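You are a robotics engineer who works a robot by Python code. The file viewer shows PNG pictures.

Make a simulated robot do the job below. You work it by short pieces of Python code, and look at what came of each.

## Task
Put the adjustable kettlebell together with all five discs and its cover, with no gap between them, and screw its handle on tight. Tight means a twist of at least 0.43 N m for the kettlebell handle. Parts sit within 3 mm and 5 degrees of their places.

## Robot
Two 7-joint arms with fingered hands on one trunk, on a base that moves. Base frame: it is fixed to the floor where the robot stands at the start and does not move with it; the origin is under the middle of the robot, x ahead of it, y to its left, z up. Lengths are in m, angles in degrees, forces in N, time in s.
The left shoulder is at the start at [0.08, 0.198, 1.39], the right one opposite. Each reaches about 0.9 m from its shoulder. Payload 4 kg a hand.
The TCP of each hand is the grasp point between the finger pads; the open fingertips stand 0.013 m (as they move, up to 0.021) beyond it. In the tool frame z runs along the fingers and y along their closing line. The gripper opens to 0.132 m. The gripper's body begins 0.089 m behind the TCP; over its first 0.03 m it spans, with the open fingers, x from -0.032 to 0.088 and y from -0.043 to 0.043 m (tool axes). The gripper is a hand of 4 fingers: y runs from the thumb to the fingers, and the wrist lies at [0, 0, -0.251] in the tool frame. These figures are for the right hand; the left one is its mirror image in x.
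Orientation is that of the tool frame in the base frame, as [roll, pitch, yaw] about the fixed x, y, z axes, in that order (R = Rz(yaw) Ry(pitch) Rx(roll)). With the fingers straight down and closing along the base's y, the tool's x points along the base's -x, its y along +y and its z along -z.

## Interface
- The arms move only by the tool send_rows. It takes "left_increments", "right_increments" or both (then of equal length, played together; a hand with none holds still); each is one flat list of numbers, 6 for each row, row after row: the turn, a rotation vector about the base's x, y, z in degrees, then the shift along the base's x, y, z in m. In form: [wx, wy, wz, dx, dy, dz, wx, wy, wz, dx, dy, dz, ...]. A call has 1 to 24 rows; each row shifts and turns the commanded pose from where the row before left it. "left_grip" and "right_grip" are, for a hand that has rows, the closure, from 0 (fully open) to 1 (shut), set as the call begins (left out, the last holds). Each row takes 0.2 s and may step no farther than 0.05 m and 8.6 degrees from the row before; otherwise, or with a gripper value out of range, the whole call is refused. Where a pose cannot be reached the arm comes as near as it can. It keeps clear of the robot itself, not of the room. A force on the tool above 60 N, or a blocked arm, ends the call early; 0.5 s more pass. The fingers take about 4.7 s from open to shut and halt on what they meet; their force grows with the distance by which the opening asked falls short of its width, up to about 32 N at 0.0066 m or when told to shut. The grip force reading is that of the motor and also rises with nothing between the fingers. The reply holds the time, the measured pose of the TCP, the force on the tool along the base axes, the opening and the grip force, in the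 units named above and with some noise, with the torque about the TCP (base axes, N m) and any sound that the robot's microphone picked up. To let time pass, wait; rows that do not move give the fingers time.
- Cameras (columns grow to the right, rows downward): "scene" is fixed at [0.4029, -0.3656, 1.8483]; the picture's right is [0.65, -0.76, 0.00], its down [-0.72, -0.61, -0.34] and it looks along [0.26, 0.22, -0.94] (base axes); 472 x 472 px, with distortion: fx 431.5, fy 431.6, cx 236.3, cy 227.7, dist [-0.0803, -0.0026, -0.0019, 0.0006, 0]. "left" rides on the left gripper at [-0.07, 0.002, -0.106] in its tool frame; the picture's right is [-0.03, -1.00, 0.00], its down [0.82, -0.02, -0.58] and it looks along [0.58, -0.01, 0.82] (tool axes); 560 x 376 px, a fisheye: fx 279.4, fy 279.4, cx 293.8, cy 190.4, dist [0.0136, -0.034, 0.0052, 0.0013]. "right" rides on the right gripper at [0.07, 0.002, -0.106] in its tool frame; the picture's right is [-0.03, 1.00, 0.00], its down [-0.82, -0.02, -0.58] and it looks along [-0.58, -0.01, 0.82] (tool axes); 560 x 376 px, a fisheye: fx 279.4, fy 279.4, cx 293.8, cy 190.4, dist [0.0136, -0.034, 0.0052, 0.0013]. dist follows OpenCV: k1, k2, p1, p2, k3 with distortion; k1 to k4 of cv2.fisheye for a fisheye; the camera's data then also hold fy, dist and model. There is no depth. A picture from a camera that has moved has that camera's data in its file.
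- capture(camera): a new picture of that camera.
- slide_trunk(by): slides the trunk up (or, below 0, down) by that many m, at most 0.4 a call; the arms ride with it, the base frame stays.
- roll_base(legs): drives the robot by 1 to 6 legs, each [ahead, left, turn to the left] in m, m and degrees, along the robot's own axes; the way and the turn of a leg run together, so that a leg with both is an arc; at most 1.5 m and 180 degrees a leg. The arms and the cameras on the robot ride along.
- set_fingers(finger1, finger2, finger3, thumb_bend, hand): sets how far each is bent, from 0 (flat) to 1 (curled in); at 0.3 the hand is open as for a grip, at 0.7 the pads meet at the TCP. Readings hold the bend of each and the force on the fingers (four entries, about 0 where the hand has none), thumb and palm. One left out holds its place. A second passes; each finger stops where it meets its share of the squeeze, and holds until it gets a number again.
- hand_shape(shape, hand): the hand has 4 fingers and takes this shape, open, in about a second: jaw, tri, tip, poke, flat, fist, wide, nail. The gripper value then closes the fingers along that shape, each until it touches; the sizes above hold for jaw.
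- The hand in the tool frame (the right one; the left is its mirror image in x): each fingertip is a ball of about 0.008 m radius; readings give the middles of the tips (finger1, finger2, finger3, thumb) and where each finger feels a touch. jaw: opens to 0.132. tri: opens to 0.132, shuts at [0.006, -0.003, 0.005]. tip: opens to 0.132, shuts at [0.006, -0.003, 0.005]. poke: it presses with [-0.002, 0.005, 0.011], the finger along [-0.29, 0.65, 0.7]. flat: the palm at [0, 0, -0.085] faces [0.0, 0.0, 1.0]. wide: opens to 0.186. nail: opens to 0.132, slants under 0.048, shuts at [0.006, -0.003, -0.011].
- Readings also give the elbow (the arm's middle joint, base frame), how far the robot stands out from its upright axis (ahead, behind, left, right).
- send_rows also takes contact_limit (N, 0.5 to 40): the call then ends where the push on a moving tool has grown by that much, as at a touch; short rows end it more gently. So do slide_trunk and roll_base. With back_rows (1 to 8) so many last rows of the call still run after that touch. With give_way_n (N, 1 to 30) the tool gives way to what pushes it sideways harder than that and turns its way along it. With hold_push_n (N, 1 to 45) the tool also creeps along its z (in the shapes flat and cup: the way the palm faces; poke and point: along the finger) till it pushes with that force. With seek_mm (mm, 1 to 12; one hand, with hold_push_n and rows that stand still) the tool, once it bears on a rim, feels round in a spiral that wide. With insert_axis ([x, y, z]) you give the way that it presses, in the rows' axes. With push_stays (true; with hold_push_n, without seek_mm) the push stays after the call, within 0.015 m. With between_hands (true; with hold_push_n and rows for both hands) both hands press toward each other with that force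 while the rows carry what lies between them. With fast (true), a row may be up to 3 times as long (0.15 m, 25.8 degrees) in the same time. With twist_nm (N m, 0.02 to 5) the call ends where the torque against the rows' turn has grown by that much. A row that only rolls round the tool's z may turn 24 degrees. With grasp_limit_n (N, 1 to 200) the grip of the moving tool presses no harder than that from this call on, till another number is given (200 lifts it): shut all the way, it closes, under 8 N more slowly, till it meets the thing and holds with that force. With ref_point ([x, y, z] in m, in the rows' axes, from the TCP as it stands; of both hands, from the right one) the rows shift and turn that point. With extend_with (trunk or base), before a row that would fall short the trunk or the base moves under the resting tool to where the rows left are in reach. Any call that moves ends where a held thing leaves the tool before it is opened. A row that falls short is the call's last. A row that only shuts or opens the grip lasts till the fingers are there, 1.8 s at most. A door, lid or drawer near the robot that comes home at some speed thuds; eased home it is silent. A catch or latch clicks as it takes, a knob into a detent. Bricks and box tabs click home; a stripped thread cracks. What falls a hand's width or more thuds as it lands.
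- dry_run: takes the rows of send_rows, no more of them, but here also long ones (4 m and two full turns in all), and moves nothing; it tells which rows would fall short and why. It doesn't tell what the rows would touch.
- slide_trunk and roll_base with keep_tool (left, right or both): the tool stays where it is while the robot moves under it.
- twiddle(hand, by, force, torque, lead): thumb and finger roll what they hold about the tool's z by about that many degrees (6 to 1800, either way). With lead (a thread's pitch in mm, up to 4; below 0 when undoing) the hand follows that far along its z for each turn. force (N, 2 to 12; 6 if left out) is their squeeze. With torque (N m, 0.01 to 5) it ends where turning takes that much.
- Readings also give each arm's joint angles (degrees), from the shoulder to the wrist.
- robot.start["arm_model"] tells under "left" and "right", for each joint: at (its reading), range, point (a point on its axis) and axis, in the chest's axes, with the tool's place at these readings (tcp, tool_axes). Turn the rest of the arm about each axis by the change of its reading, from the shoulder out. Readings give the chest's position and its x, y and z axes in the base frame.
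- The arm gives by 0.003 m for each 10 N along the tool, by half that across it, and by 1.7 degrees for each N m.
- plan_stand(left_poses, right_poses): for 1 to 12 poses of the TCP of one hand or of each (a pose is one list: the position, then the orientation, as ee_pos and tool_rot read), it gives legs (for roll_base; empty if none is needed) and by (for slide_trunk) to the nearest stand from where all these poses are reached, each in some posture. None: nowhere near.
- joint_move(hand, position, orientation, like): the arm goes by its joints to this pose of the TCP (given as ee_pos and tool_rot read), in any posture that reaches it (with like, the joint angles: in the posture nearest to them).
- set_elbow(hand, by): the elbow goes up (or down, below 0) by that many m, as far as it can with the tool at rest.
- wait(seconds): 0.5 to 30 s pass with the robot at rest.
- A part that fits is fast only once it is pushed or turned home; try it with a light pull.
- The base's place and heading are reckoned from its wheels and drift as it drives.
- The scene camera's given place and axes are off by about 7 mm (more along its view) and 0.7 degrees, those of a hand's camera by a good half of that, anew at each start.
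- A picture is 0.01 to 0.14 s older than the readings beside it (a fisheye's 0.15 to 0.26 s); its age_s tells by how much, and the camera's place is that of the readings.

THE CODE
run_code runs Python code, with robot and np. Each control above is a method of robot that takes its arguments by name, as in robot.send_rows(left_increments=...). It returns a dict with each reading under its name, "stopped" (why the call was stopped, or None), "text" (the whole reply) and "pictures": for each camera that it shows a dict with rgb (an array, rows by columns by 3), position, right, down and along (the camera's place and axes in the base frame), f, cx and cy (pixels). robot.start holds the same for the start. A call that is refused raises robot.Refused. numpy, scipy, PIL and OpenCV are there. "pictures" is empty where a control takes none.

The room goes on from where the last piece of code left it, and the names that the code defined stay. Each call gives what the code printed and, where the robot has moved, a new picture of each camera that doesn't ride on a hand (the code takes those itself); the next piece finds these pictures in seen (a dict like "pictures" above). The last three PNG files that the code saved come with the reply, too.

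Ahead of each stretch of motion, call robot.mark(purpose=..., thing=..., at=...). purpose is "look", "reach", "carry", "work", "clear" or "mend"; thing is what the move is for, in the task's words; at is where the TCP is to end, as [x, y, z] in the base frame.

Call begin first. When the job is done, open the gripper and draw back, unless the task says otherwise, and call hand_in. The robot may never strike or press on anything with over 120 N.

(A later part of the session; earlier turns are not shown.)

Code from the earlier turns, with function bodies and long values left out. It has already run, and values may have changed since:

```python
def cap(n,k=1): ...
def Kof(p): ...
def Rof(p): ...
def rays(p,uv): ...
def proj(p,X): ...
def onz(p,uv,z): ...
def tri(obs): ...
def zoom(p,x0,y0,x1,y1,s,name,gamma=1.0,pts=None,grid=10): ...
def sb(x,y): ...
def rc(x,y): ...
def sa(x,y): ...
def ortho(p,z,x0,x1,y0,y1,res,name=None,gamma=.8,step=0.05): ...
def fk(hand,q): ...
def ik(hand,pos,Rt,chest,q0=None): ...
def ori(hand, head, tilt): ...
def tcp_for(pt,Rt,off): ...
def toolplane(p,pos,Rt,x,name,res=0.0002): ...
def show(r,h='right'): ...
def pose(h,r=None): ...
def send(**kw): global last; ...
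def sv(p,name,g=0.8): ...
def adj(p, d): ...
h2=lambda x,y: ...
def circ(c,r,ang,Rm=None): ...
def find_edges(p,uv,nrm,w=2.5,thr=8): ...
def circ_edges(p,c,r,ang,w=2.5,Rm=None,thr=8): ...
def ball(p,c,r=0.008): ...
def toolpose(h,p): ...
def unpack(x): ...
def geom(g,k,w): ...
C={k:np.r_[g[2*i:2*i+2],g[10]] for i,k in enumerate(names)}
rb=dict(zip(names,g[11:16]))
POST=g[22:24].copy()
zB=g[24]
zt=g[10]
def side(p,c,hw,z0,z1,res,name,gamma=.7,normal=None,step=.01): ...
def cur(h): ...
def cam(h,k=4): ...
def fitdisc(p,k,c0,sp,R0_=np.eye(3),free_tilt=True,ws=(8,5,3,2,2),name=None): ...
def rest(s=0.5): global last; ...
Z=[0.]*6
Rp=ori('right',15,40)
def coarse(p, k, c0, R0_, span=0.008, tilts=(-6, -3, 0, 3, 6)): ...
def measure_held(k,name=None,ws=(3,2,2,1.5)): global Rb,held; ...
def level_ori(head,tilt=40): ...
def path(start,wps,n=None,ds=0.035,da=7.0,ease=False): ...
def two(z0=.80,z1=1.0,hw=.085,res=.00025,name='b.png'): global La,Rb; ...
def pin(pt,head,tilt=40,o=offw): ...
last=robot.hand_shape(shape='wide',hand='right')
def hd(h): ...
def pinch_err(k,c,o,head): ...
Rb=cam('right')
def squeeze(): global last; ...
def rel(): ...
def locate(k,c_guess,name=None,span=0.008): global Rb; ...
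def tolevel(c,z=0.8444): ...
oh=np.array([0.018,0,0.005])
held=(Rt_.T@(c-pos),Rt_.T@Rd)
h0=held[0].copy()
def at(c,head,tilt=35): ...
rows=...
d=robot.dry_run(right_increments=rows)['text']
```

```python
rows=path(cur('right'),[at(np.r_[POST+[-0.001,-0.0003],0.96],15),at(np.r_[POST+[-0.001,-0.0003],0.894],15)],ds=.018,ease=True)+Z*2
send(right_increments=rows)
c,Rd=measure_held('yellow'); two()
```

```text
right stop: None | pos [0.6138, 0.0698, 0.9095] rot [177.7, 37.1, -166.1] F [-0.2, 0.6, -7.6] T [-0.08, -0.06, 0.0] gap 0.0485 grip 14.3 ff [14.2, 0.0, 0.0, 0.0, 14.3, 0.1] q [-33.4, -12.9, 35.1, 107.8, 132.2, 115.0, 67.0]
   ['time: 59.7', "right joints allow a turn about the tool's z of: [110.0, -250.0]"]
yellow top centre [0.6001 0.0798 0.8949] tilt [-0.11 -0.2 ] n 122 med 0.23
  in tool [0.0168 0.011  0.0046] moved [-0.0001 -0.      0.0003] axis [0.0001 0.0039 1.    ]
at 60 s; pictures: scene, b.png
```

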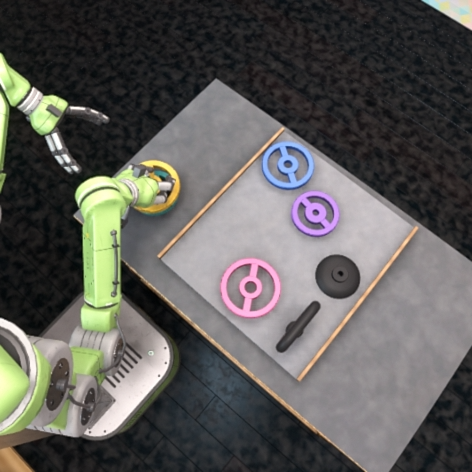

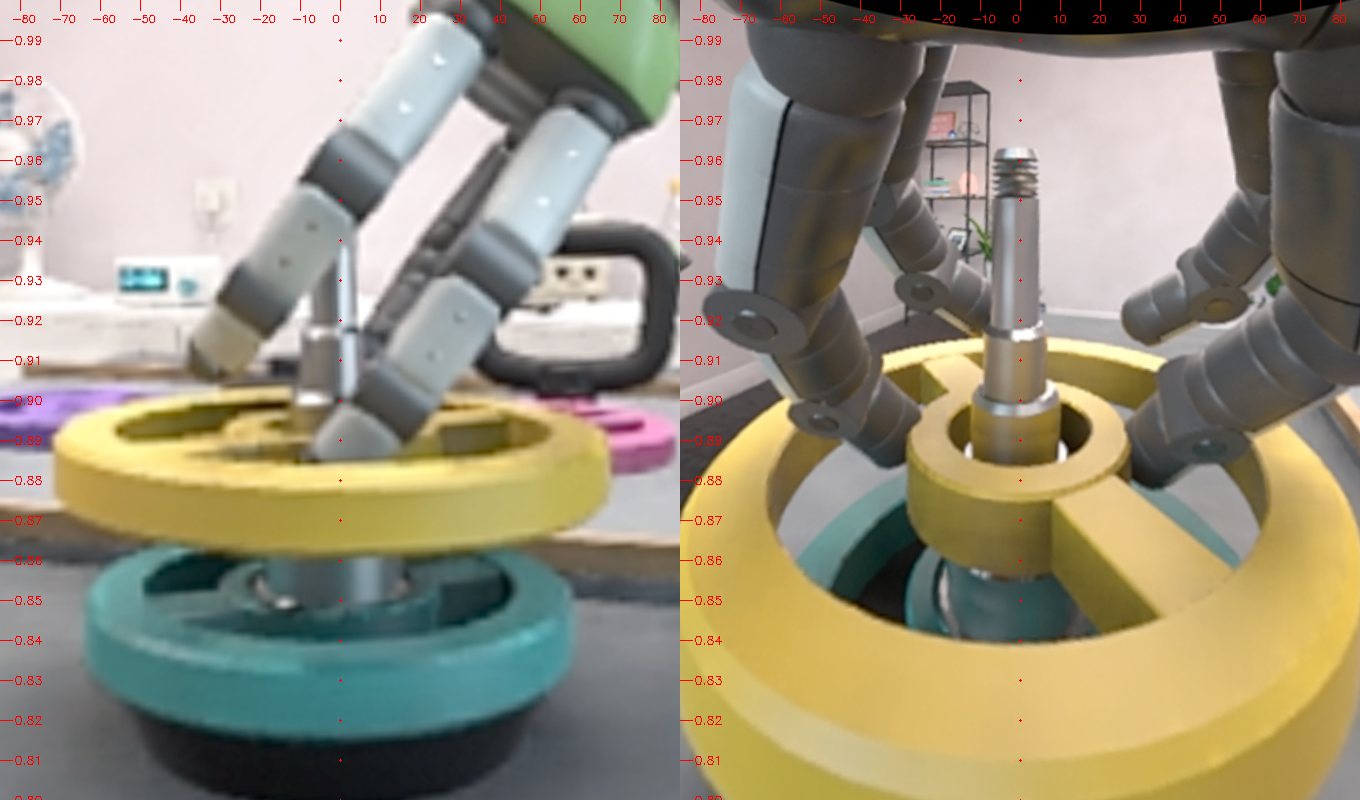

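```python
send(right_increments=[0,0,0,-0.0002,0.0008,-0.004]+[0,0,0,0,0,-0.004]*4+[0,0,0,0,0,-0.002]*2+[0,0,0,0,0,-0.001]*2,contact_limit=5)
rest(); print(last['right_mean force'])
c,Rd=measure_held('yellow'); two()
```

```text
right stop: stopped in row 9 (right hand): the force on the tool changed by as much as was asked; the commanded pose now lies on the row's line, as far along as the tool got | pos [0.6125, 0.0719, 0.8856] rot [177.7, 36.9, -166.1] F [-0.2, -0.5, -5.0] T [-0.04, -0.1, 0.01] gap 0.0485 grip 14.8 ff [14.7, 0.0, 0.1, 0.0, 14.3, 0.0] q [-33.6, -13.3, 31.8, 107.7, 135.0, 109.7, 70.6]
   ['time: 62.2', "right joints allow a turn about the tool's z of: [100.0, -250.0]", "stopped in row 9 (right hand): the force on the tool changed by as much as was asked; the commanded pose now lies on the row's line, as far along as the tool got"]
[0.69, 0.46, -5.29]
yellow top centre [0.5999 0.0802 0.8722] tilt [-0.44  0.22] n 95 med 0.25
  in tool [0.0164 0.0109 0.0047] moved [-0.0004 -0.0002  0.0001] axis [0.0023 0.0098 0.9999]
at 63 s; pictures: scene, b.png
```

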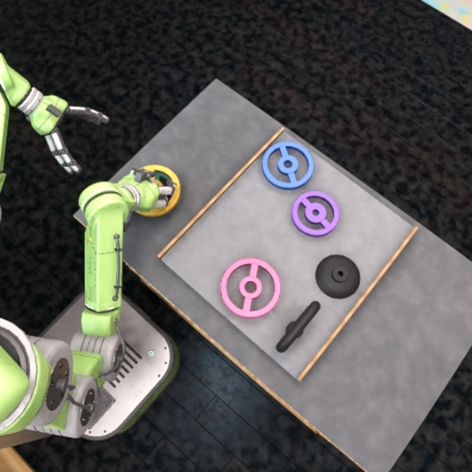

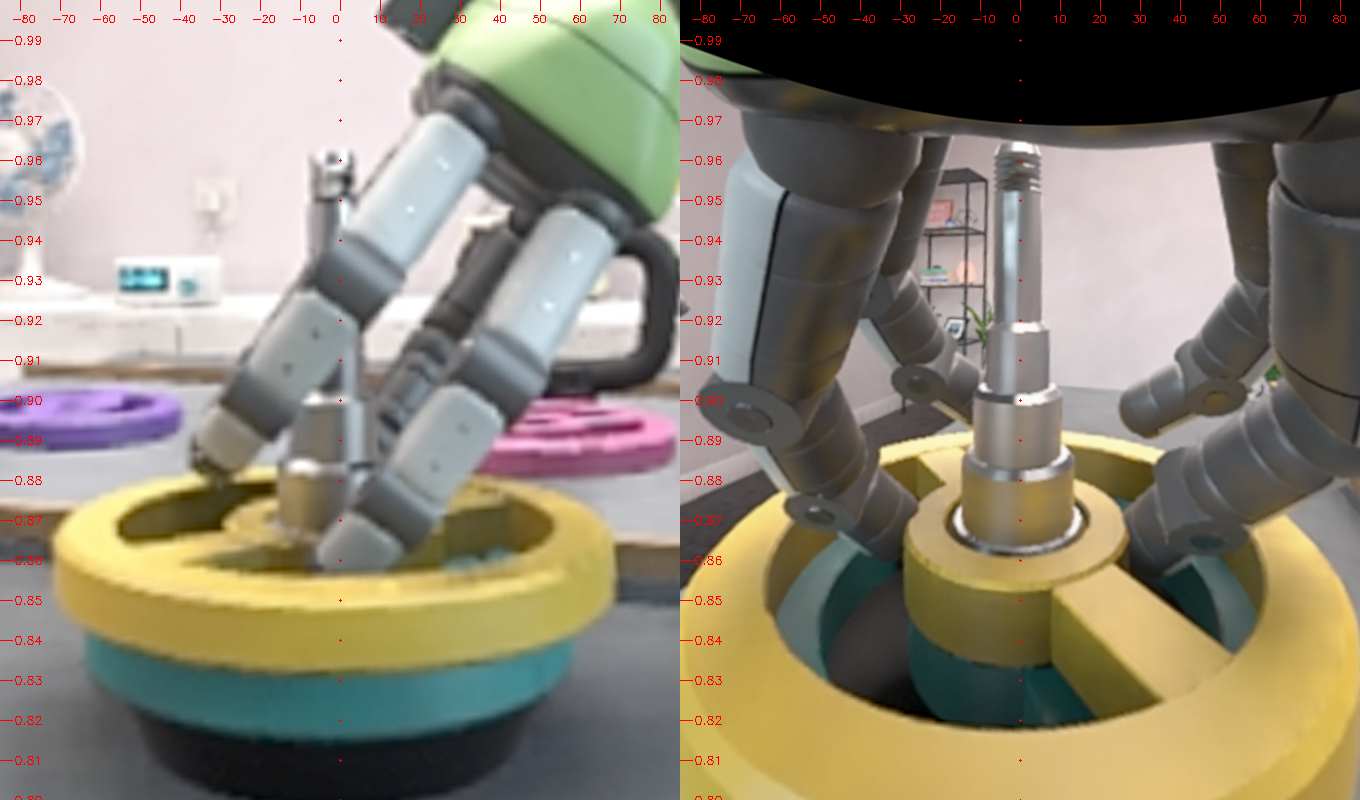

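```python
ch=np.array(last['chest position'])
for n,pt,h,t in [('pink',(0.5786,-0.258,0.844),29,0),('pinkup',(0.5786,-0.258,0.90),29,0),('post',(0.6,0.08,0.99),29,0),('post',(0.6,0.08,1.005),29,0)]:
    print(n,*ik('right',np.array(pt),ori('right',h,t),ch))
for h,t in[(0,35),(5,35),(5,30),(10,30),(10,28),(15,28)]:
    print('blue',h,t,*ik('right',*pin((0.8883,-0.1227,0.839),h,t,oh),ch,last['right_joint angles']))
robot.mark(purpose='clear',thing='yellow disc',at=[0.61,0.06,1.0])
last=robot.set_fingers(finger1=0.44,finger2=0.46,finger3=0.58,thumb_bend=0.58,hand='right'); show(last); rel()
```

```text
pink [ 16. -18.  67.  65. 117. 151. -18.] 0.0 [ 0.297 -0.175  1.005] 0.419
pinkup [ 16. -22.  85.  54. 110. 159. -25.] 0.0 [ 0.302 -0.177  1.046] 0.402
post [-30.   2.  93.  22. 108. 162.  19.] 0.9 [ 0.352 -0.063  1.131] 0.458
post [-30.   6.  93.  19. 108. 162.  19.] 8.9 [ 0.357 -0.06   1.142] 0.464
blue 0 35 [ -3.  37.  10.  57. 155.  81.  70.] 0.0 [ 0.451 -0.137  1.025] 0.584
blue 5 35 [ -1.  37.  10.  57. 159.  81.  63.] 0.0 [ 0.451 -0.142  1.025] 0.584
blue 5 30 [ -2.  43.   8.  51. 157.  85.  62.] 0.0 [ 0.47  -0.141  1.045] 0.599
blue 10 30 [ -1.  43.   7.  51. 160.  85.  56.] 0.0 [ 0.471 -0.145  1.046] 0.601
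blue 10 28 [ -1.  46.   6.  48. 160.  86.  55.] 0.0 [ 0.479 -0.145  1.056] 0.607
blue 15 28 [  0.  48.   1.  51. 162.  87.  49.] 0.0 [ 0.481 -0.149  1.055] 0.609
right stop: None | pos [0.6127, 0.0723, 0.8854] rot [177.7, 37.1, -166.1] F [0.1, 0.4, 0.0] T [0.02, -0.01, -0.01] gap 0.0647 grip 0.1 ff [0.1, 0.0, 0.0, 0.1, 0.0, 0.0] q [-33.6, -13.2, 31.6, 107.7, 135.1, 109.3, 70.8]
tips (fwd,left,up) [[-0.0006, 0.0397, -0.0009], [0.0281, 0.0361, 0.0218], [0.0275, -0.041, 0.0194], [0.0002, -0.0412, -0.0042]]
touch (fwd,left,up) []
at 64 s; pictures: scene
```

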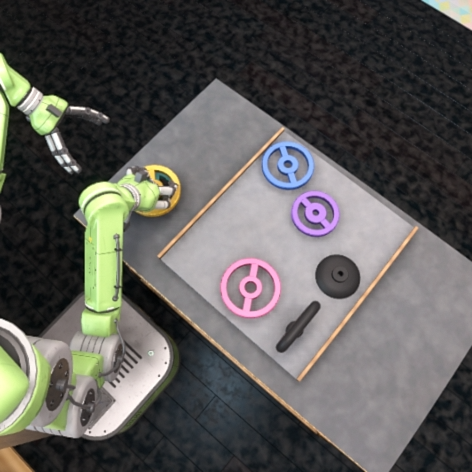

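```python
p0=cur('right'); cp=C['pink']
rows=path(p0,[(p0[0]+[0,0,0.04],p0[1]),(p0[0]+[-0.004,-0.004,0.108],ori('right',15,32)),((0.612,0.02,1.0),ori('right',18,25)),((0.60,-0.13,0.955),ori('right',24,10)),((cp[0],cp[1],0.885),ori('right',29,0))],ds=.035,ease=True)+Z*2
d=robot.dry_run(right_increments=rows)['text']; print(len(rows)/6,d)
if d.startswith('every'):
    robot.mark(purpose='reach',thing='pink disc',at=[cp[0],cp[1],0.8445])
    send(right_increments=rows)
    c,Rd=locate('pink',cp,'a.png')
    ortho(Rb,zt,c[0]-.08,c[0]+.08,c[1]-.08,c[1]+.08,.0003,'c.png',step=.02)
    La=cam('left'); side(La,POST,.1,.80,1.0,.0003,'b.png');
```

```text
18.0 every row is in reach
right fingertips at the last pose, as now bent (base frame): [[0.539, -0.225, 0.879], [0.572, -0.21, 0.88], [0.609, -0.277, 0.879], [0.578, -0.295, 0.877]]
right stop: None | pos [0.5802, -0.2606, 0.8846] rot [179.7, 0.3, -151.0] F [0.4, 0.2, 0.6] T [0.01, 0.01, -0.02] gap 0.0652 grip 0.1 ff [0.0, 0.0, 0.0, 0.0, 0.0, 0.0] q [16.7, -23.4, 84.3, 53.0, 117.7, 151.0, -18.0]
   ['time: 68.2', "right joints allow a turn about the tool's z of: [200.0, -160.0]"]
pink top centre [ 0.5777 -0.2581  0.8447] tilt [ 0.21 -0.81] n 139 med 0.39
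at 68 s; pictures: scene, a.png, c.png, b.png
```

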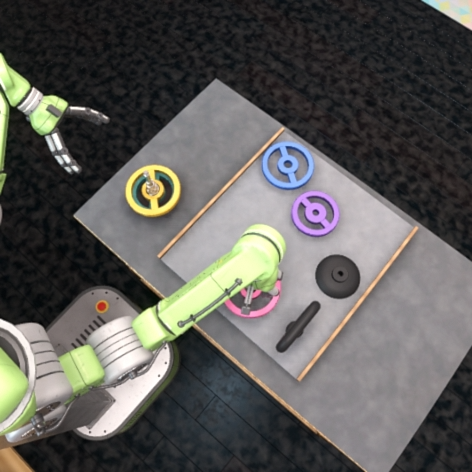

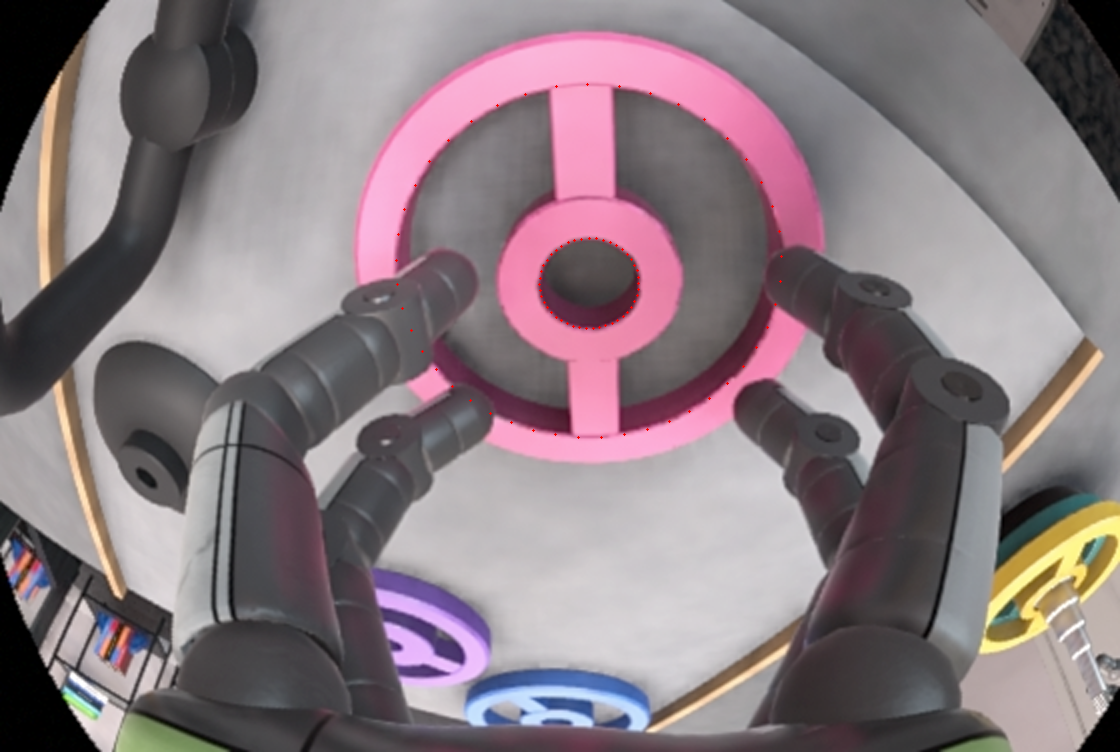

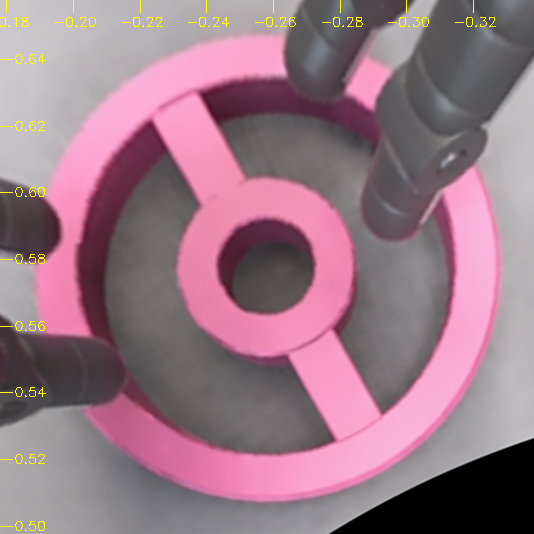

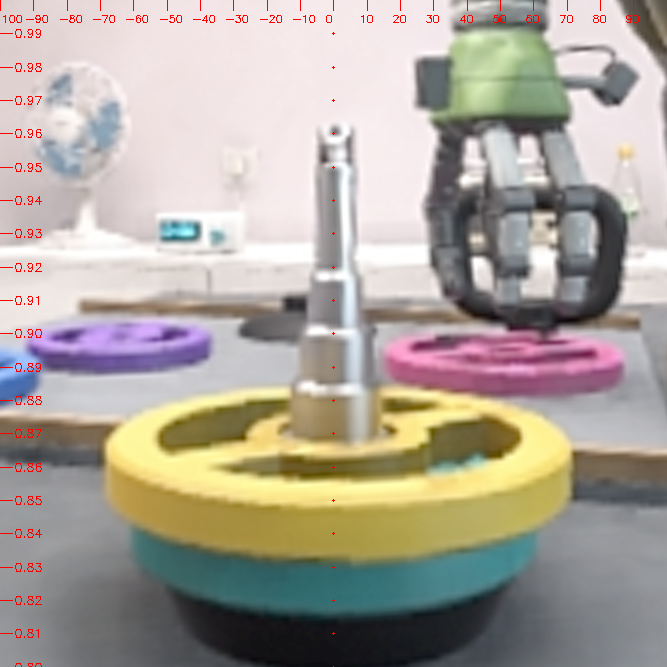

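```python
RH1=Rb
tg=(np.r_[c[:2],0.8443],ori('right',29,0))
send(right_increments=path(cur('right'),[(tg[0]+[0,0,.022],tg[1]),tg],ds=0.005),right_grip=1-0.055/0.186,contact_limit=5)
print(cur('right')[0]-tg[0],last['right_fingertips'])
if not last['stopped']:
    send(right_increments=Z*2,right_grip=1.0)
    pos,Rt_=cur('right'); held=(Rt_.T@(c-pos),Rt_.T)
    c,Rd=measure_held('pink','a.png'); rel()
```

```text
right stop: None | pos [0.5766, -0.2563, 0.8445] rot [-179.9, 0.2, -151.0] F [-0.6, 0.3, 1.8] T [0.01, 0.04, 0.01] gap 0.0551 grip 0.0 ff [0.7, 0.0, 0.0, 0.0, 0.1, 0.0] q [16.2, -23.2, 74.8, 59.6, 123.1, 144.0, -12.0]
   ['time: 70.4', "right joints allow a turn about the tool's z of: [200.0, -170.0]"]
[-0.0021  0.0008 -0.0011] [[0.0176, 0.0363, 0.0058], [-0.0179, 0.0361, 0.0051], [-0.0178, -0.0349, 0.0046], [0.0181, -0.0343, 0.0056]]
right stop: None | pos [0.5762, -0.2588, 0.8423] rot [179.7, 0.2, -151.1] F [-0.5, 0.3, -3.4] T [0.09, -0.04, 0.03] gap 0.037 grip 32.0 ff [31.3, 31.2, 26.9, 0.0, 27.2, 0.0] q [16.4, -23.1, 74.8, 59.3, 123.1, 144.1, -12.2]
   ['time: 72.7', "right joints allow a turn about the tool's z of: [200.0, -170.0]"]
pink top centre [ 0.5757 -0.26    0.8466] tilt [ 1.68 -0.89] n 112 med 0.34
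  in tool [ 0.0004 -0.0019 -0.0031] moved [ 0.0026 -0.0007 -0.0019] axis [-0.0156 -0.0293  0.9995]
tips (fwd,left,up) [[-0.0181, 0.0233, -0.0084], [0.0191, 0.0266, -0.0075], [0.0186, -0.0265, -0.0075], [-0.019, -0.0233, -0.0055]]
touch (fwd,left,up) [[-0.0139, 0.0217, -0.0079], [0.0146, 0.0217, -0.0077], [0.0156, -0.0221, -0.0077], [-0.016, -0.0194, -0.0058]]
at 73 s; pictures: scene, a.png
```

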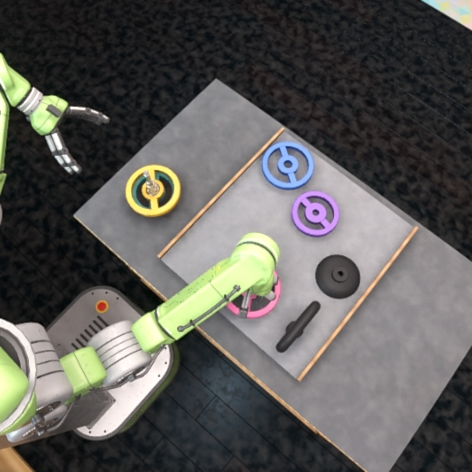

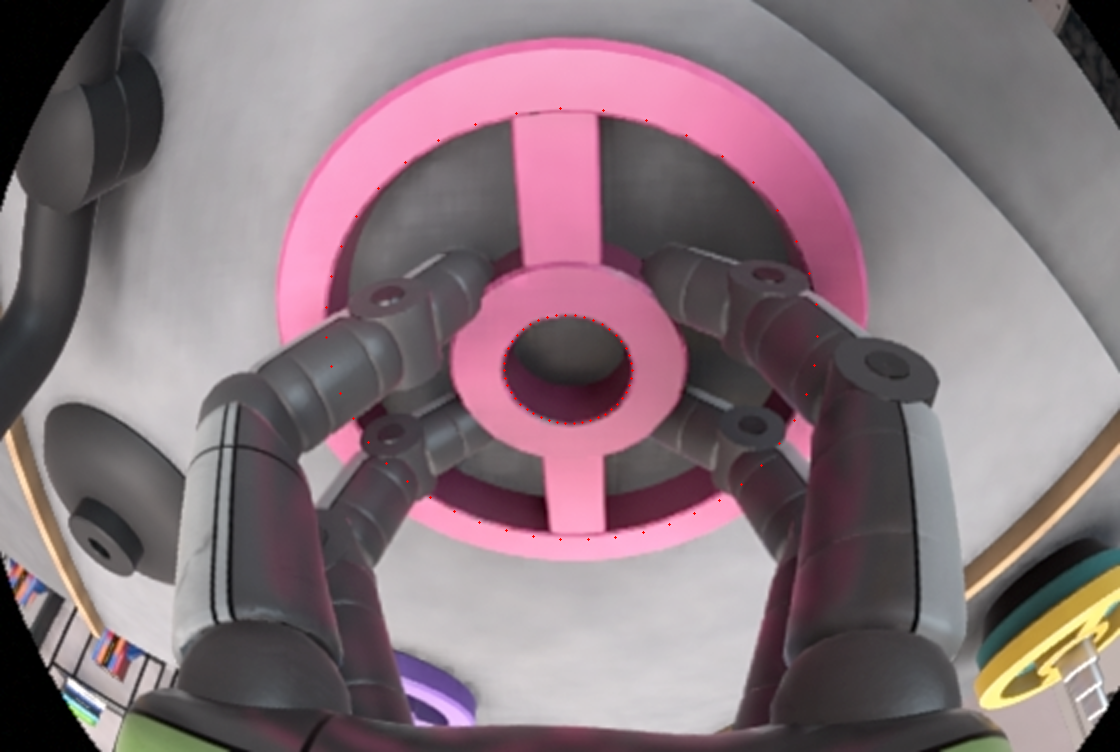

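```python
RH2=Rb
rb.update(pink=.0145,blue=.0115,purple=.0085)
c,Rd=measure_held('pink')
PT=POST+[-0.0015,0.0]
def at(c,head,tilt=0): R_=level_ori(head,tilt); return (tcp_for(c,R_,held[0]),R_)
robot.mark(purpose='carry',thing='pink disc',at=[PT[0],PT[1],zB+.046])
rows=path(cur('right'),[at((0.58,-0.25,0.875),29),at((0.60,-0.13,0.945),29),at((0.612,-0.01,0.988),29),at(np.r_[PT,0.987],29)],ds=.03,ease=True)+Z*3
d=robot.dry_run(right_increments=rows)['text']; print(len(rows)/6,d)
if d.startswith('every'):
    send(right_increments=rows)
    c,Rd=measure_held('pink','a.png'); rel(); two(z1=1.02)
```

```text
pink top centre [ 0.5759 -0.2599  0.8465] tilt [-0.38 -1.34] n 130 med 0.38
  in tool [ 0.0002 -0.0019 -0.0029] moved [-0.0002  0.      0.0001] axis [0.0075 0.0015 1.    ]
18.0 right hand would fall short: row 7, 8, 9, 10 (row 7: joint 3, 6 at its end (1 is at the shoulder); short by 0.01 m and 0.0 degrees; another posture of the arm reaches the last pose; with extend_with the robot looks for a place from which the rows are in reach)
right fingertips at the last pose, as now bent (base frame): [[0.574, 0.093, 0.98], [0.605, 0.112, 0.981], [0.63, 0.067, 0.981], [0.595, 0.051, 0.981]]
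at 73 s; pictures: scene
```

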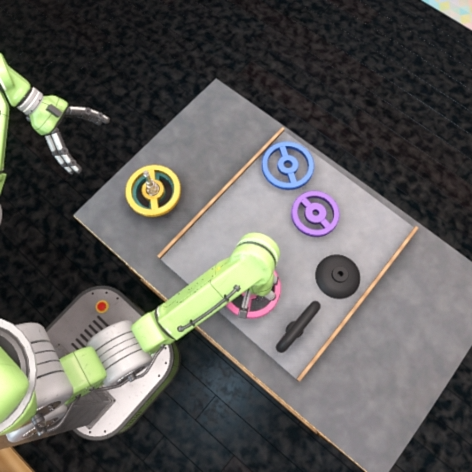

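```python
rows=path(cur('right'),[at((0.587,-0.25,0.875),29),at((0.645,-0.14,0.935),29),at((0.652,-0.02,0.986),29),at(np.r_[PT,0.986],29)],ds=.03,ease=True)+Z*3
d=robot.dry_run(right_increments=rows)['text']; print(len(rows)/6,d)
if d.startswith('every'):
    send(right_increments=rows)
    c,Rd=measure_held('pink','a.png'); rel(); two(z1=1.02)
```

```text
19.0 every row is in reach
right fingertips at the last pose, as now bent (base frame): [[0.575, 0.093, 0.979], [0.605, 0.112, 0.98], [0.63, 0.067, 0.98], [0.596, 0.051, 0.98]]
right stop: None | pos [0.6016, 0.0833, 0.9835] rot [-179.7, 0.6, -150.9] F [-0.2, -0.2, -9.5] T [-0.01, 0.02, -0.02] gap 0.0371 grip 31.9 ff [31.5, 32.1, 29.5, 0.1, 30.7, 0.1] q [-30.4, 1.4, 89.2, 28.3, 104.7, 164.8, 16.4]
   ['time: 77.7', "right joints allow a turn about the tool's z of: [150.0, -190.0]"]
pink top centre [0.6018 0.0801 0.9844] tilt [-0.17 -0.44] n 132 med 0.32
  in tool [-0.0001 -0.0021 -0.0025] moved [-0.0003 -0.0001  0.0004] axis [-0.009   0.0083  0.9999]
tips (fwd,left,up) [[-0.0183, 0.0235, -0.0078], [0.0188, 0.0268, -0.0058], [0.0183, -0.0263, -0.0069], [-0.0195, -0.0228, -0.0068]]
touch (fwd,left,up) [[-0.0151, 0.0206, -0.0081], [0.0147, 0.0236, -0.0062], [0.0143, -0.0233, -0.006], [-0.0161, -0.0195, -0.0069]]
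at 78 s; pictures: scene, a.png, b.png
```

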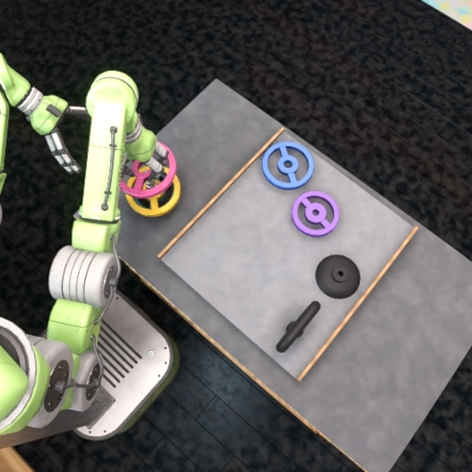

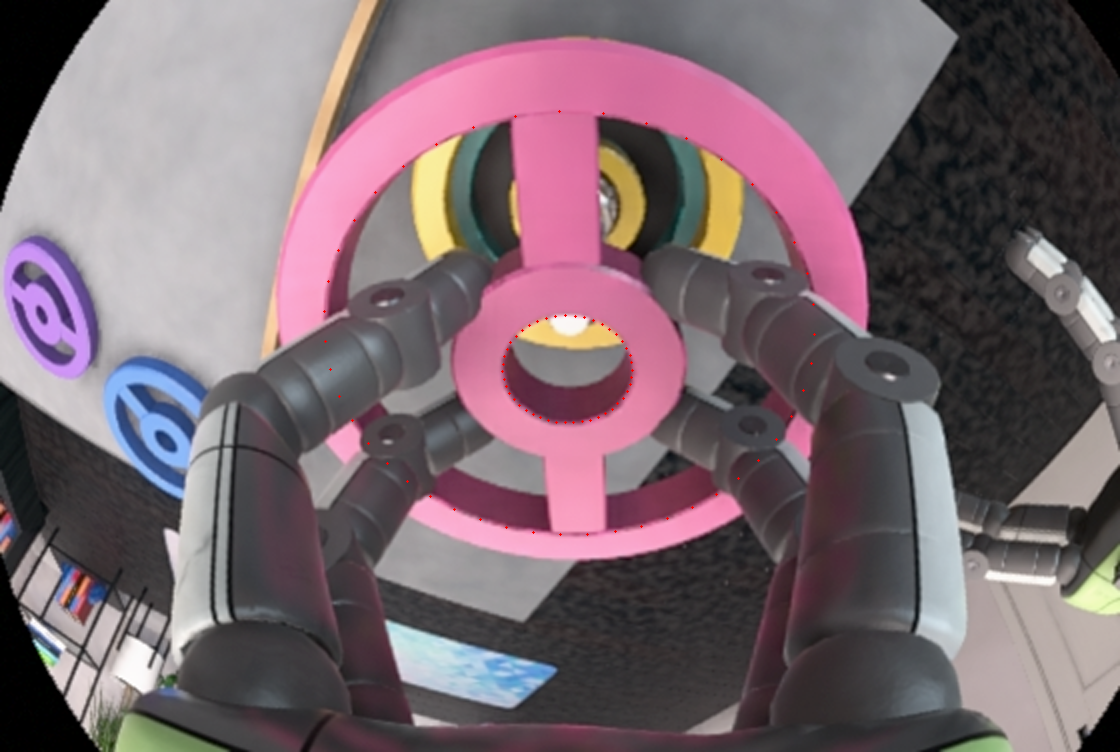

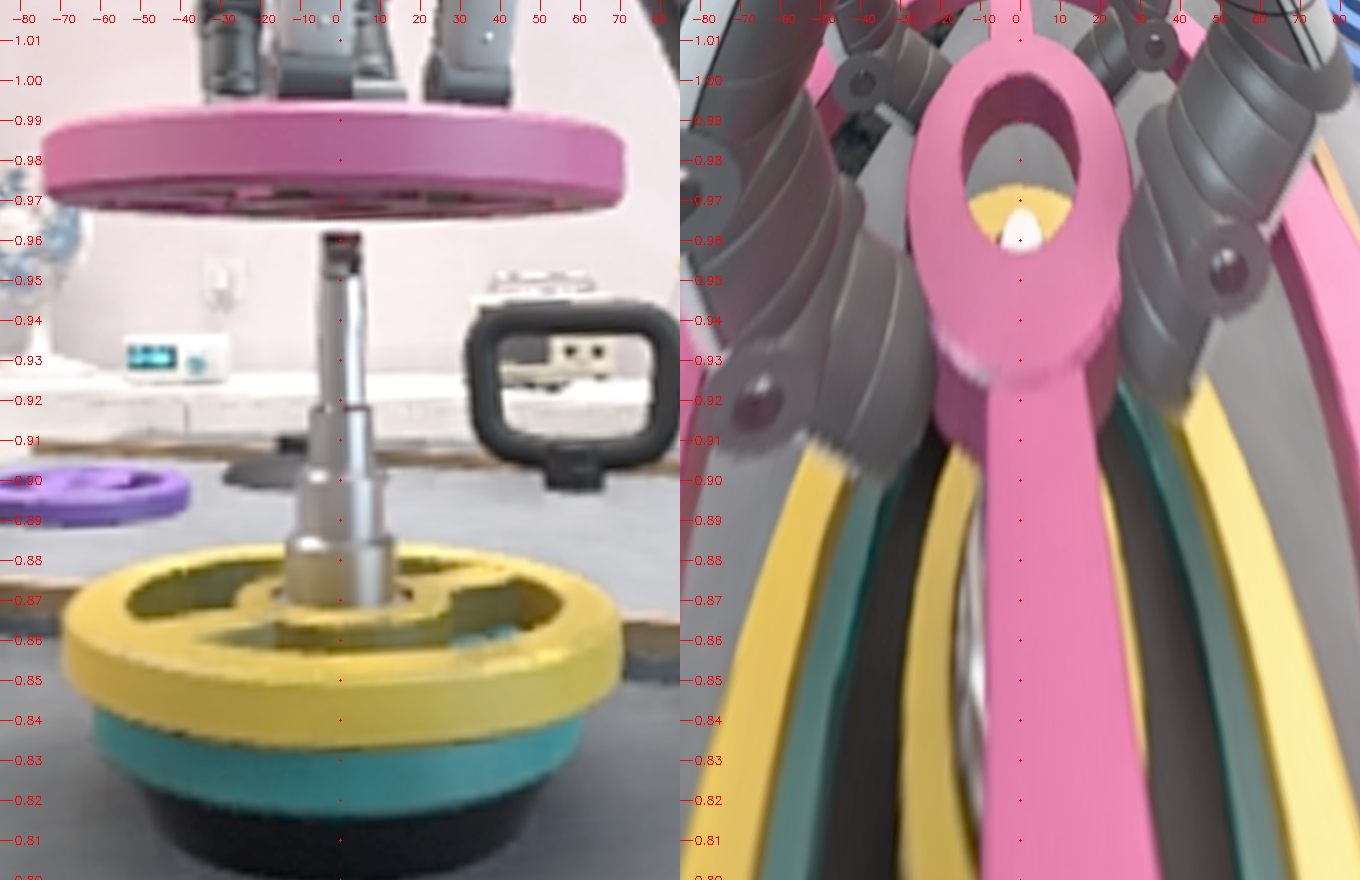

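```python
PT=np.array([0.6003,0.0796])
rows=path(cur('right'),[at(np.r_[PT,0.96],29),at(np.r_[PT,0.908],29)],ds=.018,ease=True)+Z*2
send(right_increments=rows)
c,Rd=measure_held('pink'); two()
```

```text
right stop: None | pos [0.6006, 0.0845, 0.908] rot [179.8, 0.2, -151.0] F [0.1, -0.1, -9.4] T [0.02, 0.06, -0.03] gap 0.0366 grip 31.6 ff [31.1, 32.3, 31.1, 0.0, 32.1, 0.1] q [-30.3, -3.1, 78.7, 38.0, 119.2, 149.2, 30.4]
   ['time: 80.0', "right joints allow a turn about the tool's z of: [150.0, -210.0]"]
pink top centre [0.5991 0.0818 0.9109] tilt [0.22 1.28] n 102 med 0.31
  in tool [-0.0003 -0.0021 -0.0037] moved [-0.0002 -0.     -0.0012] axis [ 0.0217 -0.003   0.9998]
at 80 s; pictures: scene, b.png
```

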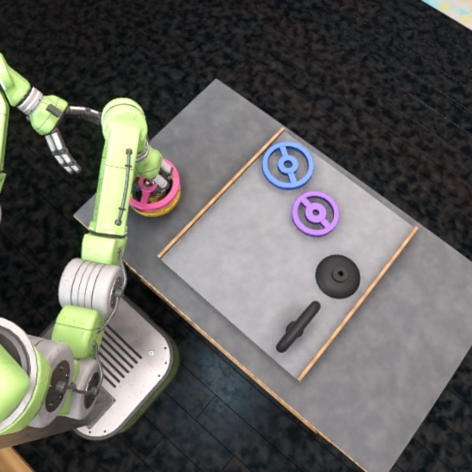

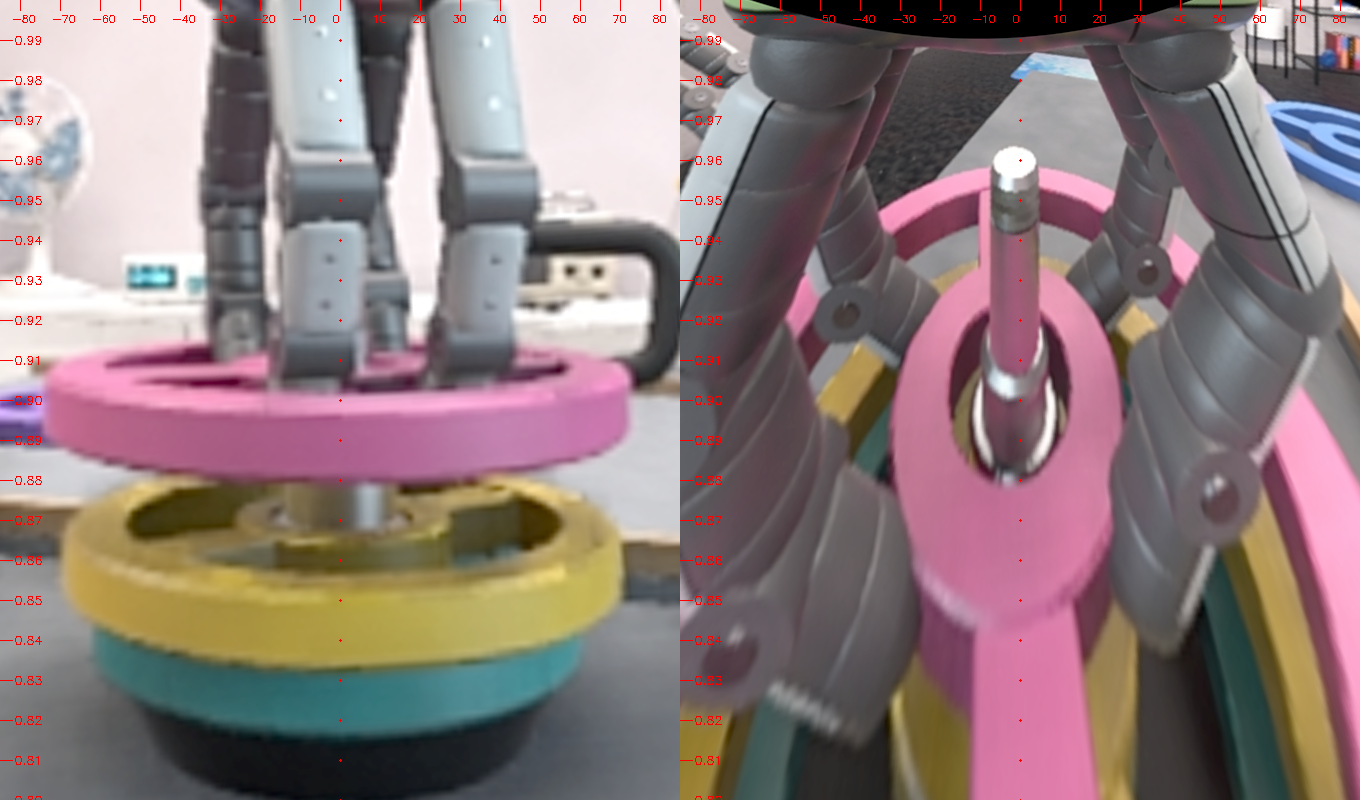

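```python
send(right_increments=[0,0,0,-0.0003,-0.0013,-0.003]+[0,0,0,0,0,-0.004]*4+[0,0,0,0,0,-0.002]*2+[0,0,0,0,0,-0.001]*2,contact_limit=7)
rest(); print(last['right_mean force'])
c,Rd=measure_held('pink'); two()
```

```text
right stop: None | pos [0.5995, 0.0806, 0.8847] rot [179.8, 0.3, -151.0] F [2.4, -0.5, -1.4] T [-0.01, -0.02, 0.02] gap 0.0366 grip 32.6 ff [30.7, 32.6, 32.0, 0.0, 32.6, 0.0] q [-30.1, -3.9, 74.3, 41.7, 121.9, 145.7, 33.0]
   ['time: 82.3', "right joints allow a turn about the tool's z of: [150.0, -220.0]"]
[1.75, -0.03, -1.62]
pink top centre [0.5993 0.0796 0.8882] tilt [ 1.18 -0.86] n 112 med 0.42
  in tool [ 0.     -0.002  -0.0031] moved [0.0003 0.0001 0.0006] axis [ 0.0058 -0.0228  0.9997]
at 83 s; pictures: scene, b.png
```

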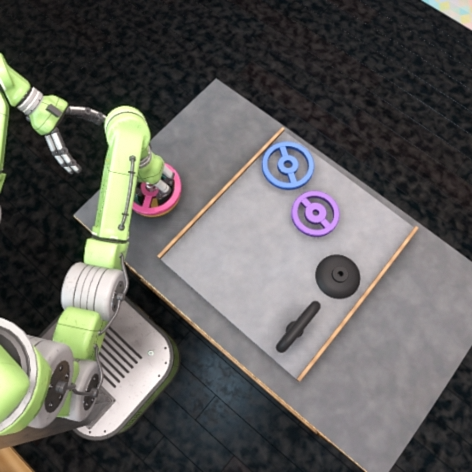

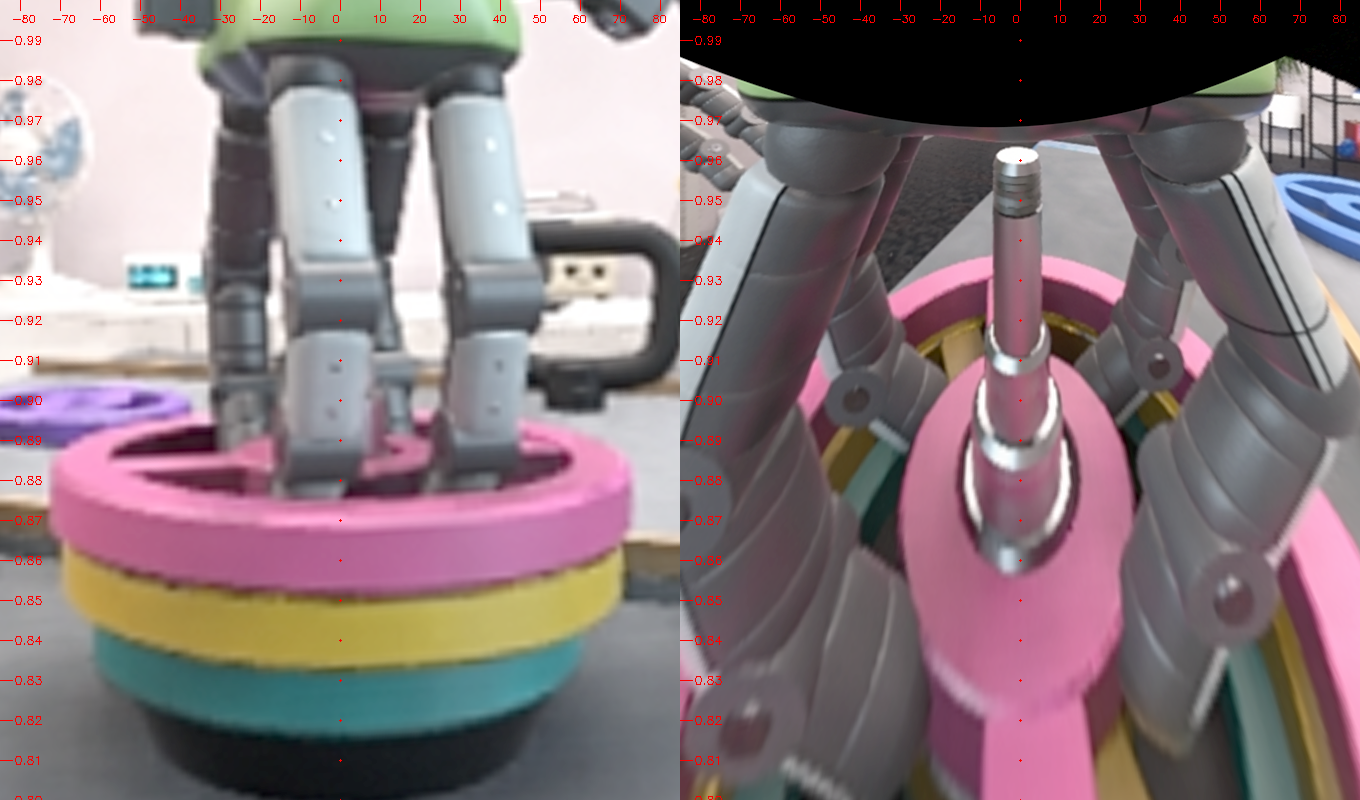

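```python
robot.mark(purpose='clear',thing='pink disc',at=[0.60,0.08,0.985])
send(right_increments=Z,right_grip=1-0.056/0.186); rel()
p0=cur('right'); cb=C['blue']
rows=path(p0,[(p0[0]+[0,0,0.04],p0[1]),(p0[0]+[0.01,0.002,0.098],ori('right',27,5)),((0.68,0.04,0.985),ori('right',20,16)),pin((0.85,-0.10,0.91),7,33,oh),pin((cb[0],cb[1],0.866),6,34,oh)],ds=.035,ease=True)+Z*2
d=robot.dry_run(right_increments=rows)['text']; print(len(rows)/6,d)
if d.startswith('every') and max(last['right_finger forces'])<2:
    robot.mark(purpose='reach',thing='blue disc',at=pin((cb[0],cb[1],0.839),6,34,oh)[0].tolist())
    send(right_increments=rows,right_grip=1-0.063/0.186)
    c,Rd=locate('blue',cb,'a.png')
    ortho(Rb,zt,c[0]-.08,c[0]+.08,c[1]-.08,c[1]+.08,.0003,'c.png',step=.02)
    La=cam('left'); side(La,POST,.1,.80,1.0,.0003,'b.png');
```

```text
right stop: None | pos [0.5993, 0.0806, 0.8849] rot [179.8, 0.2, -151.0] F [-0.2, 0.1, 0.1] T [0.04, 0.02, -0.03] gap 0.0574 grip 0.0 ff [0.1, 0.0, 0.0, 0.0, 0.0, 0.1] q [-30.1, -3.7, 74.2, 41.6, 121.9, 145.8, 33.0]
   ['time: 85.0', "right joints allow a turn about the tool's z of: [150.0, -210.0]"]
tips (fwd,left,up) [[-0.018, 0.0378, -0.0086], [0.0172, 0.0392, -0.009], [0.0174, -0.0346, -0.0079], [-0.0188, -0.0335, -0.0083]]
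touch (fwd,left,up) []
18.0 every row is in reach
right fingertips at the last pose, as now bent (base frame): [[0.885, -0.088, 0.863], [0.915, -0.084, 0.883], [0.923, -0.157, 0.883], [0.892, -0.159, 0.862]]
right stop: None | pos [0.9021, -0.1225, 0.8763] rot [179.6, 34.0, -174.4] F [0.2, 0.4, -0.3] T [0.01, 0.03, -0.01] gap 0.062 grip 0.1 ff [0.0, 0.1, 0.1, 0.0, 0.0, 0.1] q [-1.2, 30.6, 30.9, 42.1, 159.2, 82.4, 61.9]
   ['time: 89.5', "right joints allow a turn about the tool's z of: [110.0, -230.0]"]
blue top centre [ 0.8873 -0.1225  0.8448] tilt [0.31 0.4 ] n 146 med 0.21
at 89 s; pictures: scene, a.png, c.png, b.png
```

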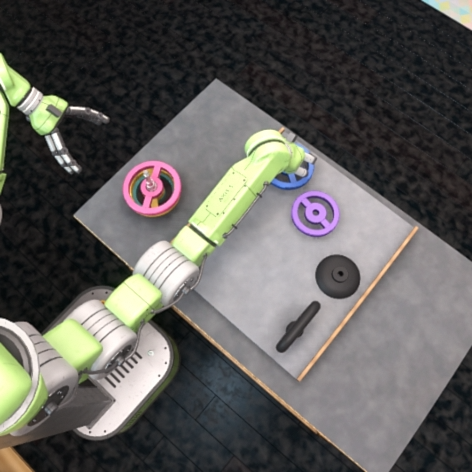

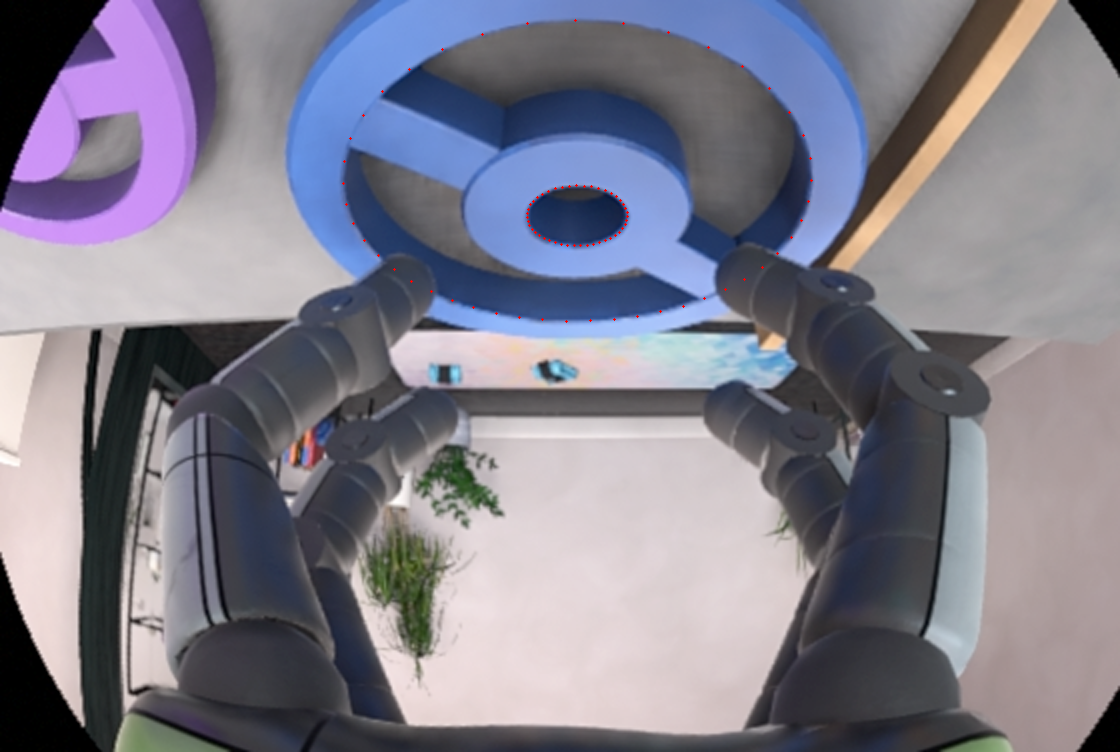

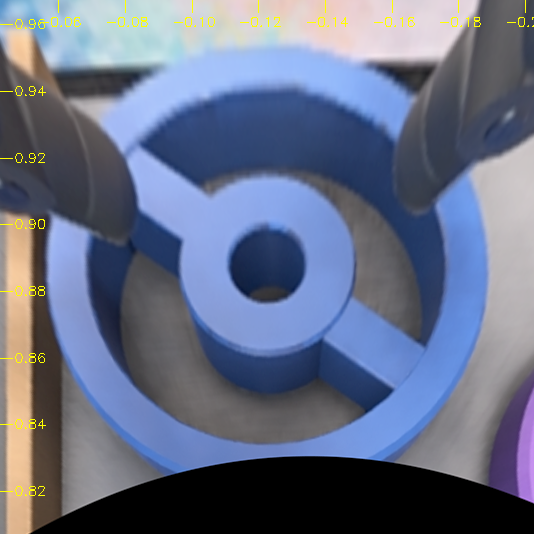

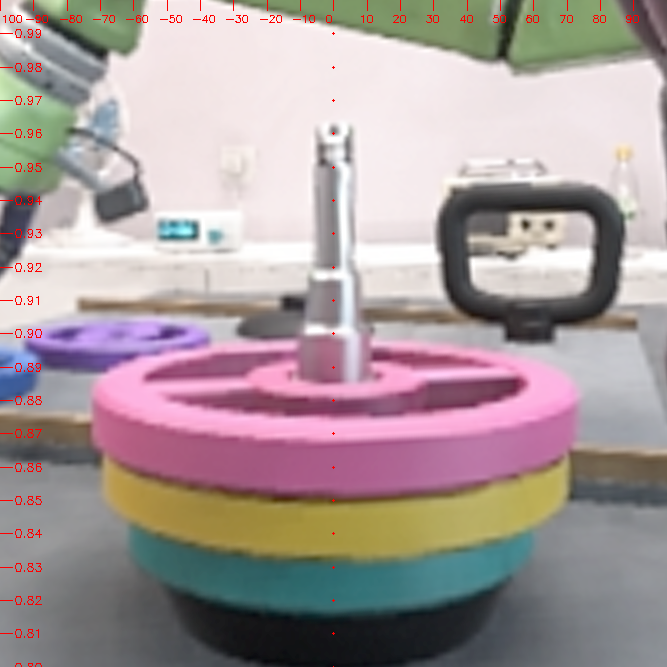

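```python
print(cur('right')[0]-pin((cb[0],cb[1],0.866),6,34,oh)[0])
tg=pin(np.r_[0.8876,-0.1225,0.8393],6,34,oh)
send(right_increments=path(cur('right'),[(tg[0]+[0,0,.017],tg[1]),tg],ds=0.005)+Z,contact_limit=5)
print(cur('right')[0]-tg[0])
c,Rd=locate('blue',c,'a.png'); e=pinch_err('blue',c,oh,6)
```

```text
[ 0.0007 -0.0005 -0.0041]
right stop: None | pos [0.8986, -0.1218, 0.8537] rot [179.7, 33.9, -174.0] F [-0.1, -0.6, -1.0] T [0.01, -0.03, -0.01] gap 0.062 grip 0.1 ff [0.0, 0.0, 0.0, 0.1, 0.0, 0.1] q [-1.2, 30.4, 28.8, 41.7, 160.7, 79.2, 62.4]
   ['time: 90.8', "right joints allow a turn about the tool's z of: [110.0, -230.0]"]
[-0.0007  0.0018  0.0012]
blue top centre [ 0.8866 -0.121   0.8421] tilt [0.11 0.48] n 144 med 0.26
pinch - top centre: fwd 0.0004 left 0.0002 up -0.0016
at 91 s; pictures: scene, a.png
```

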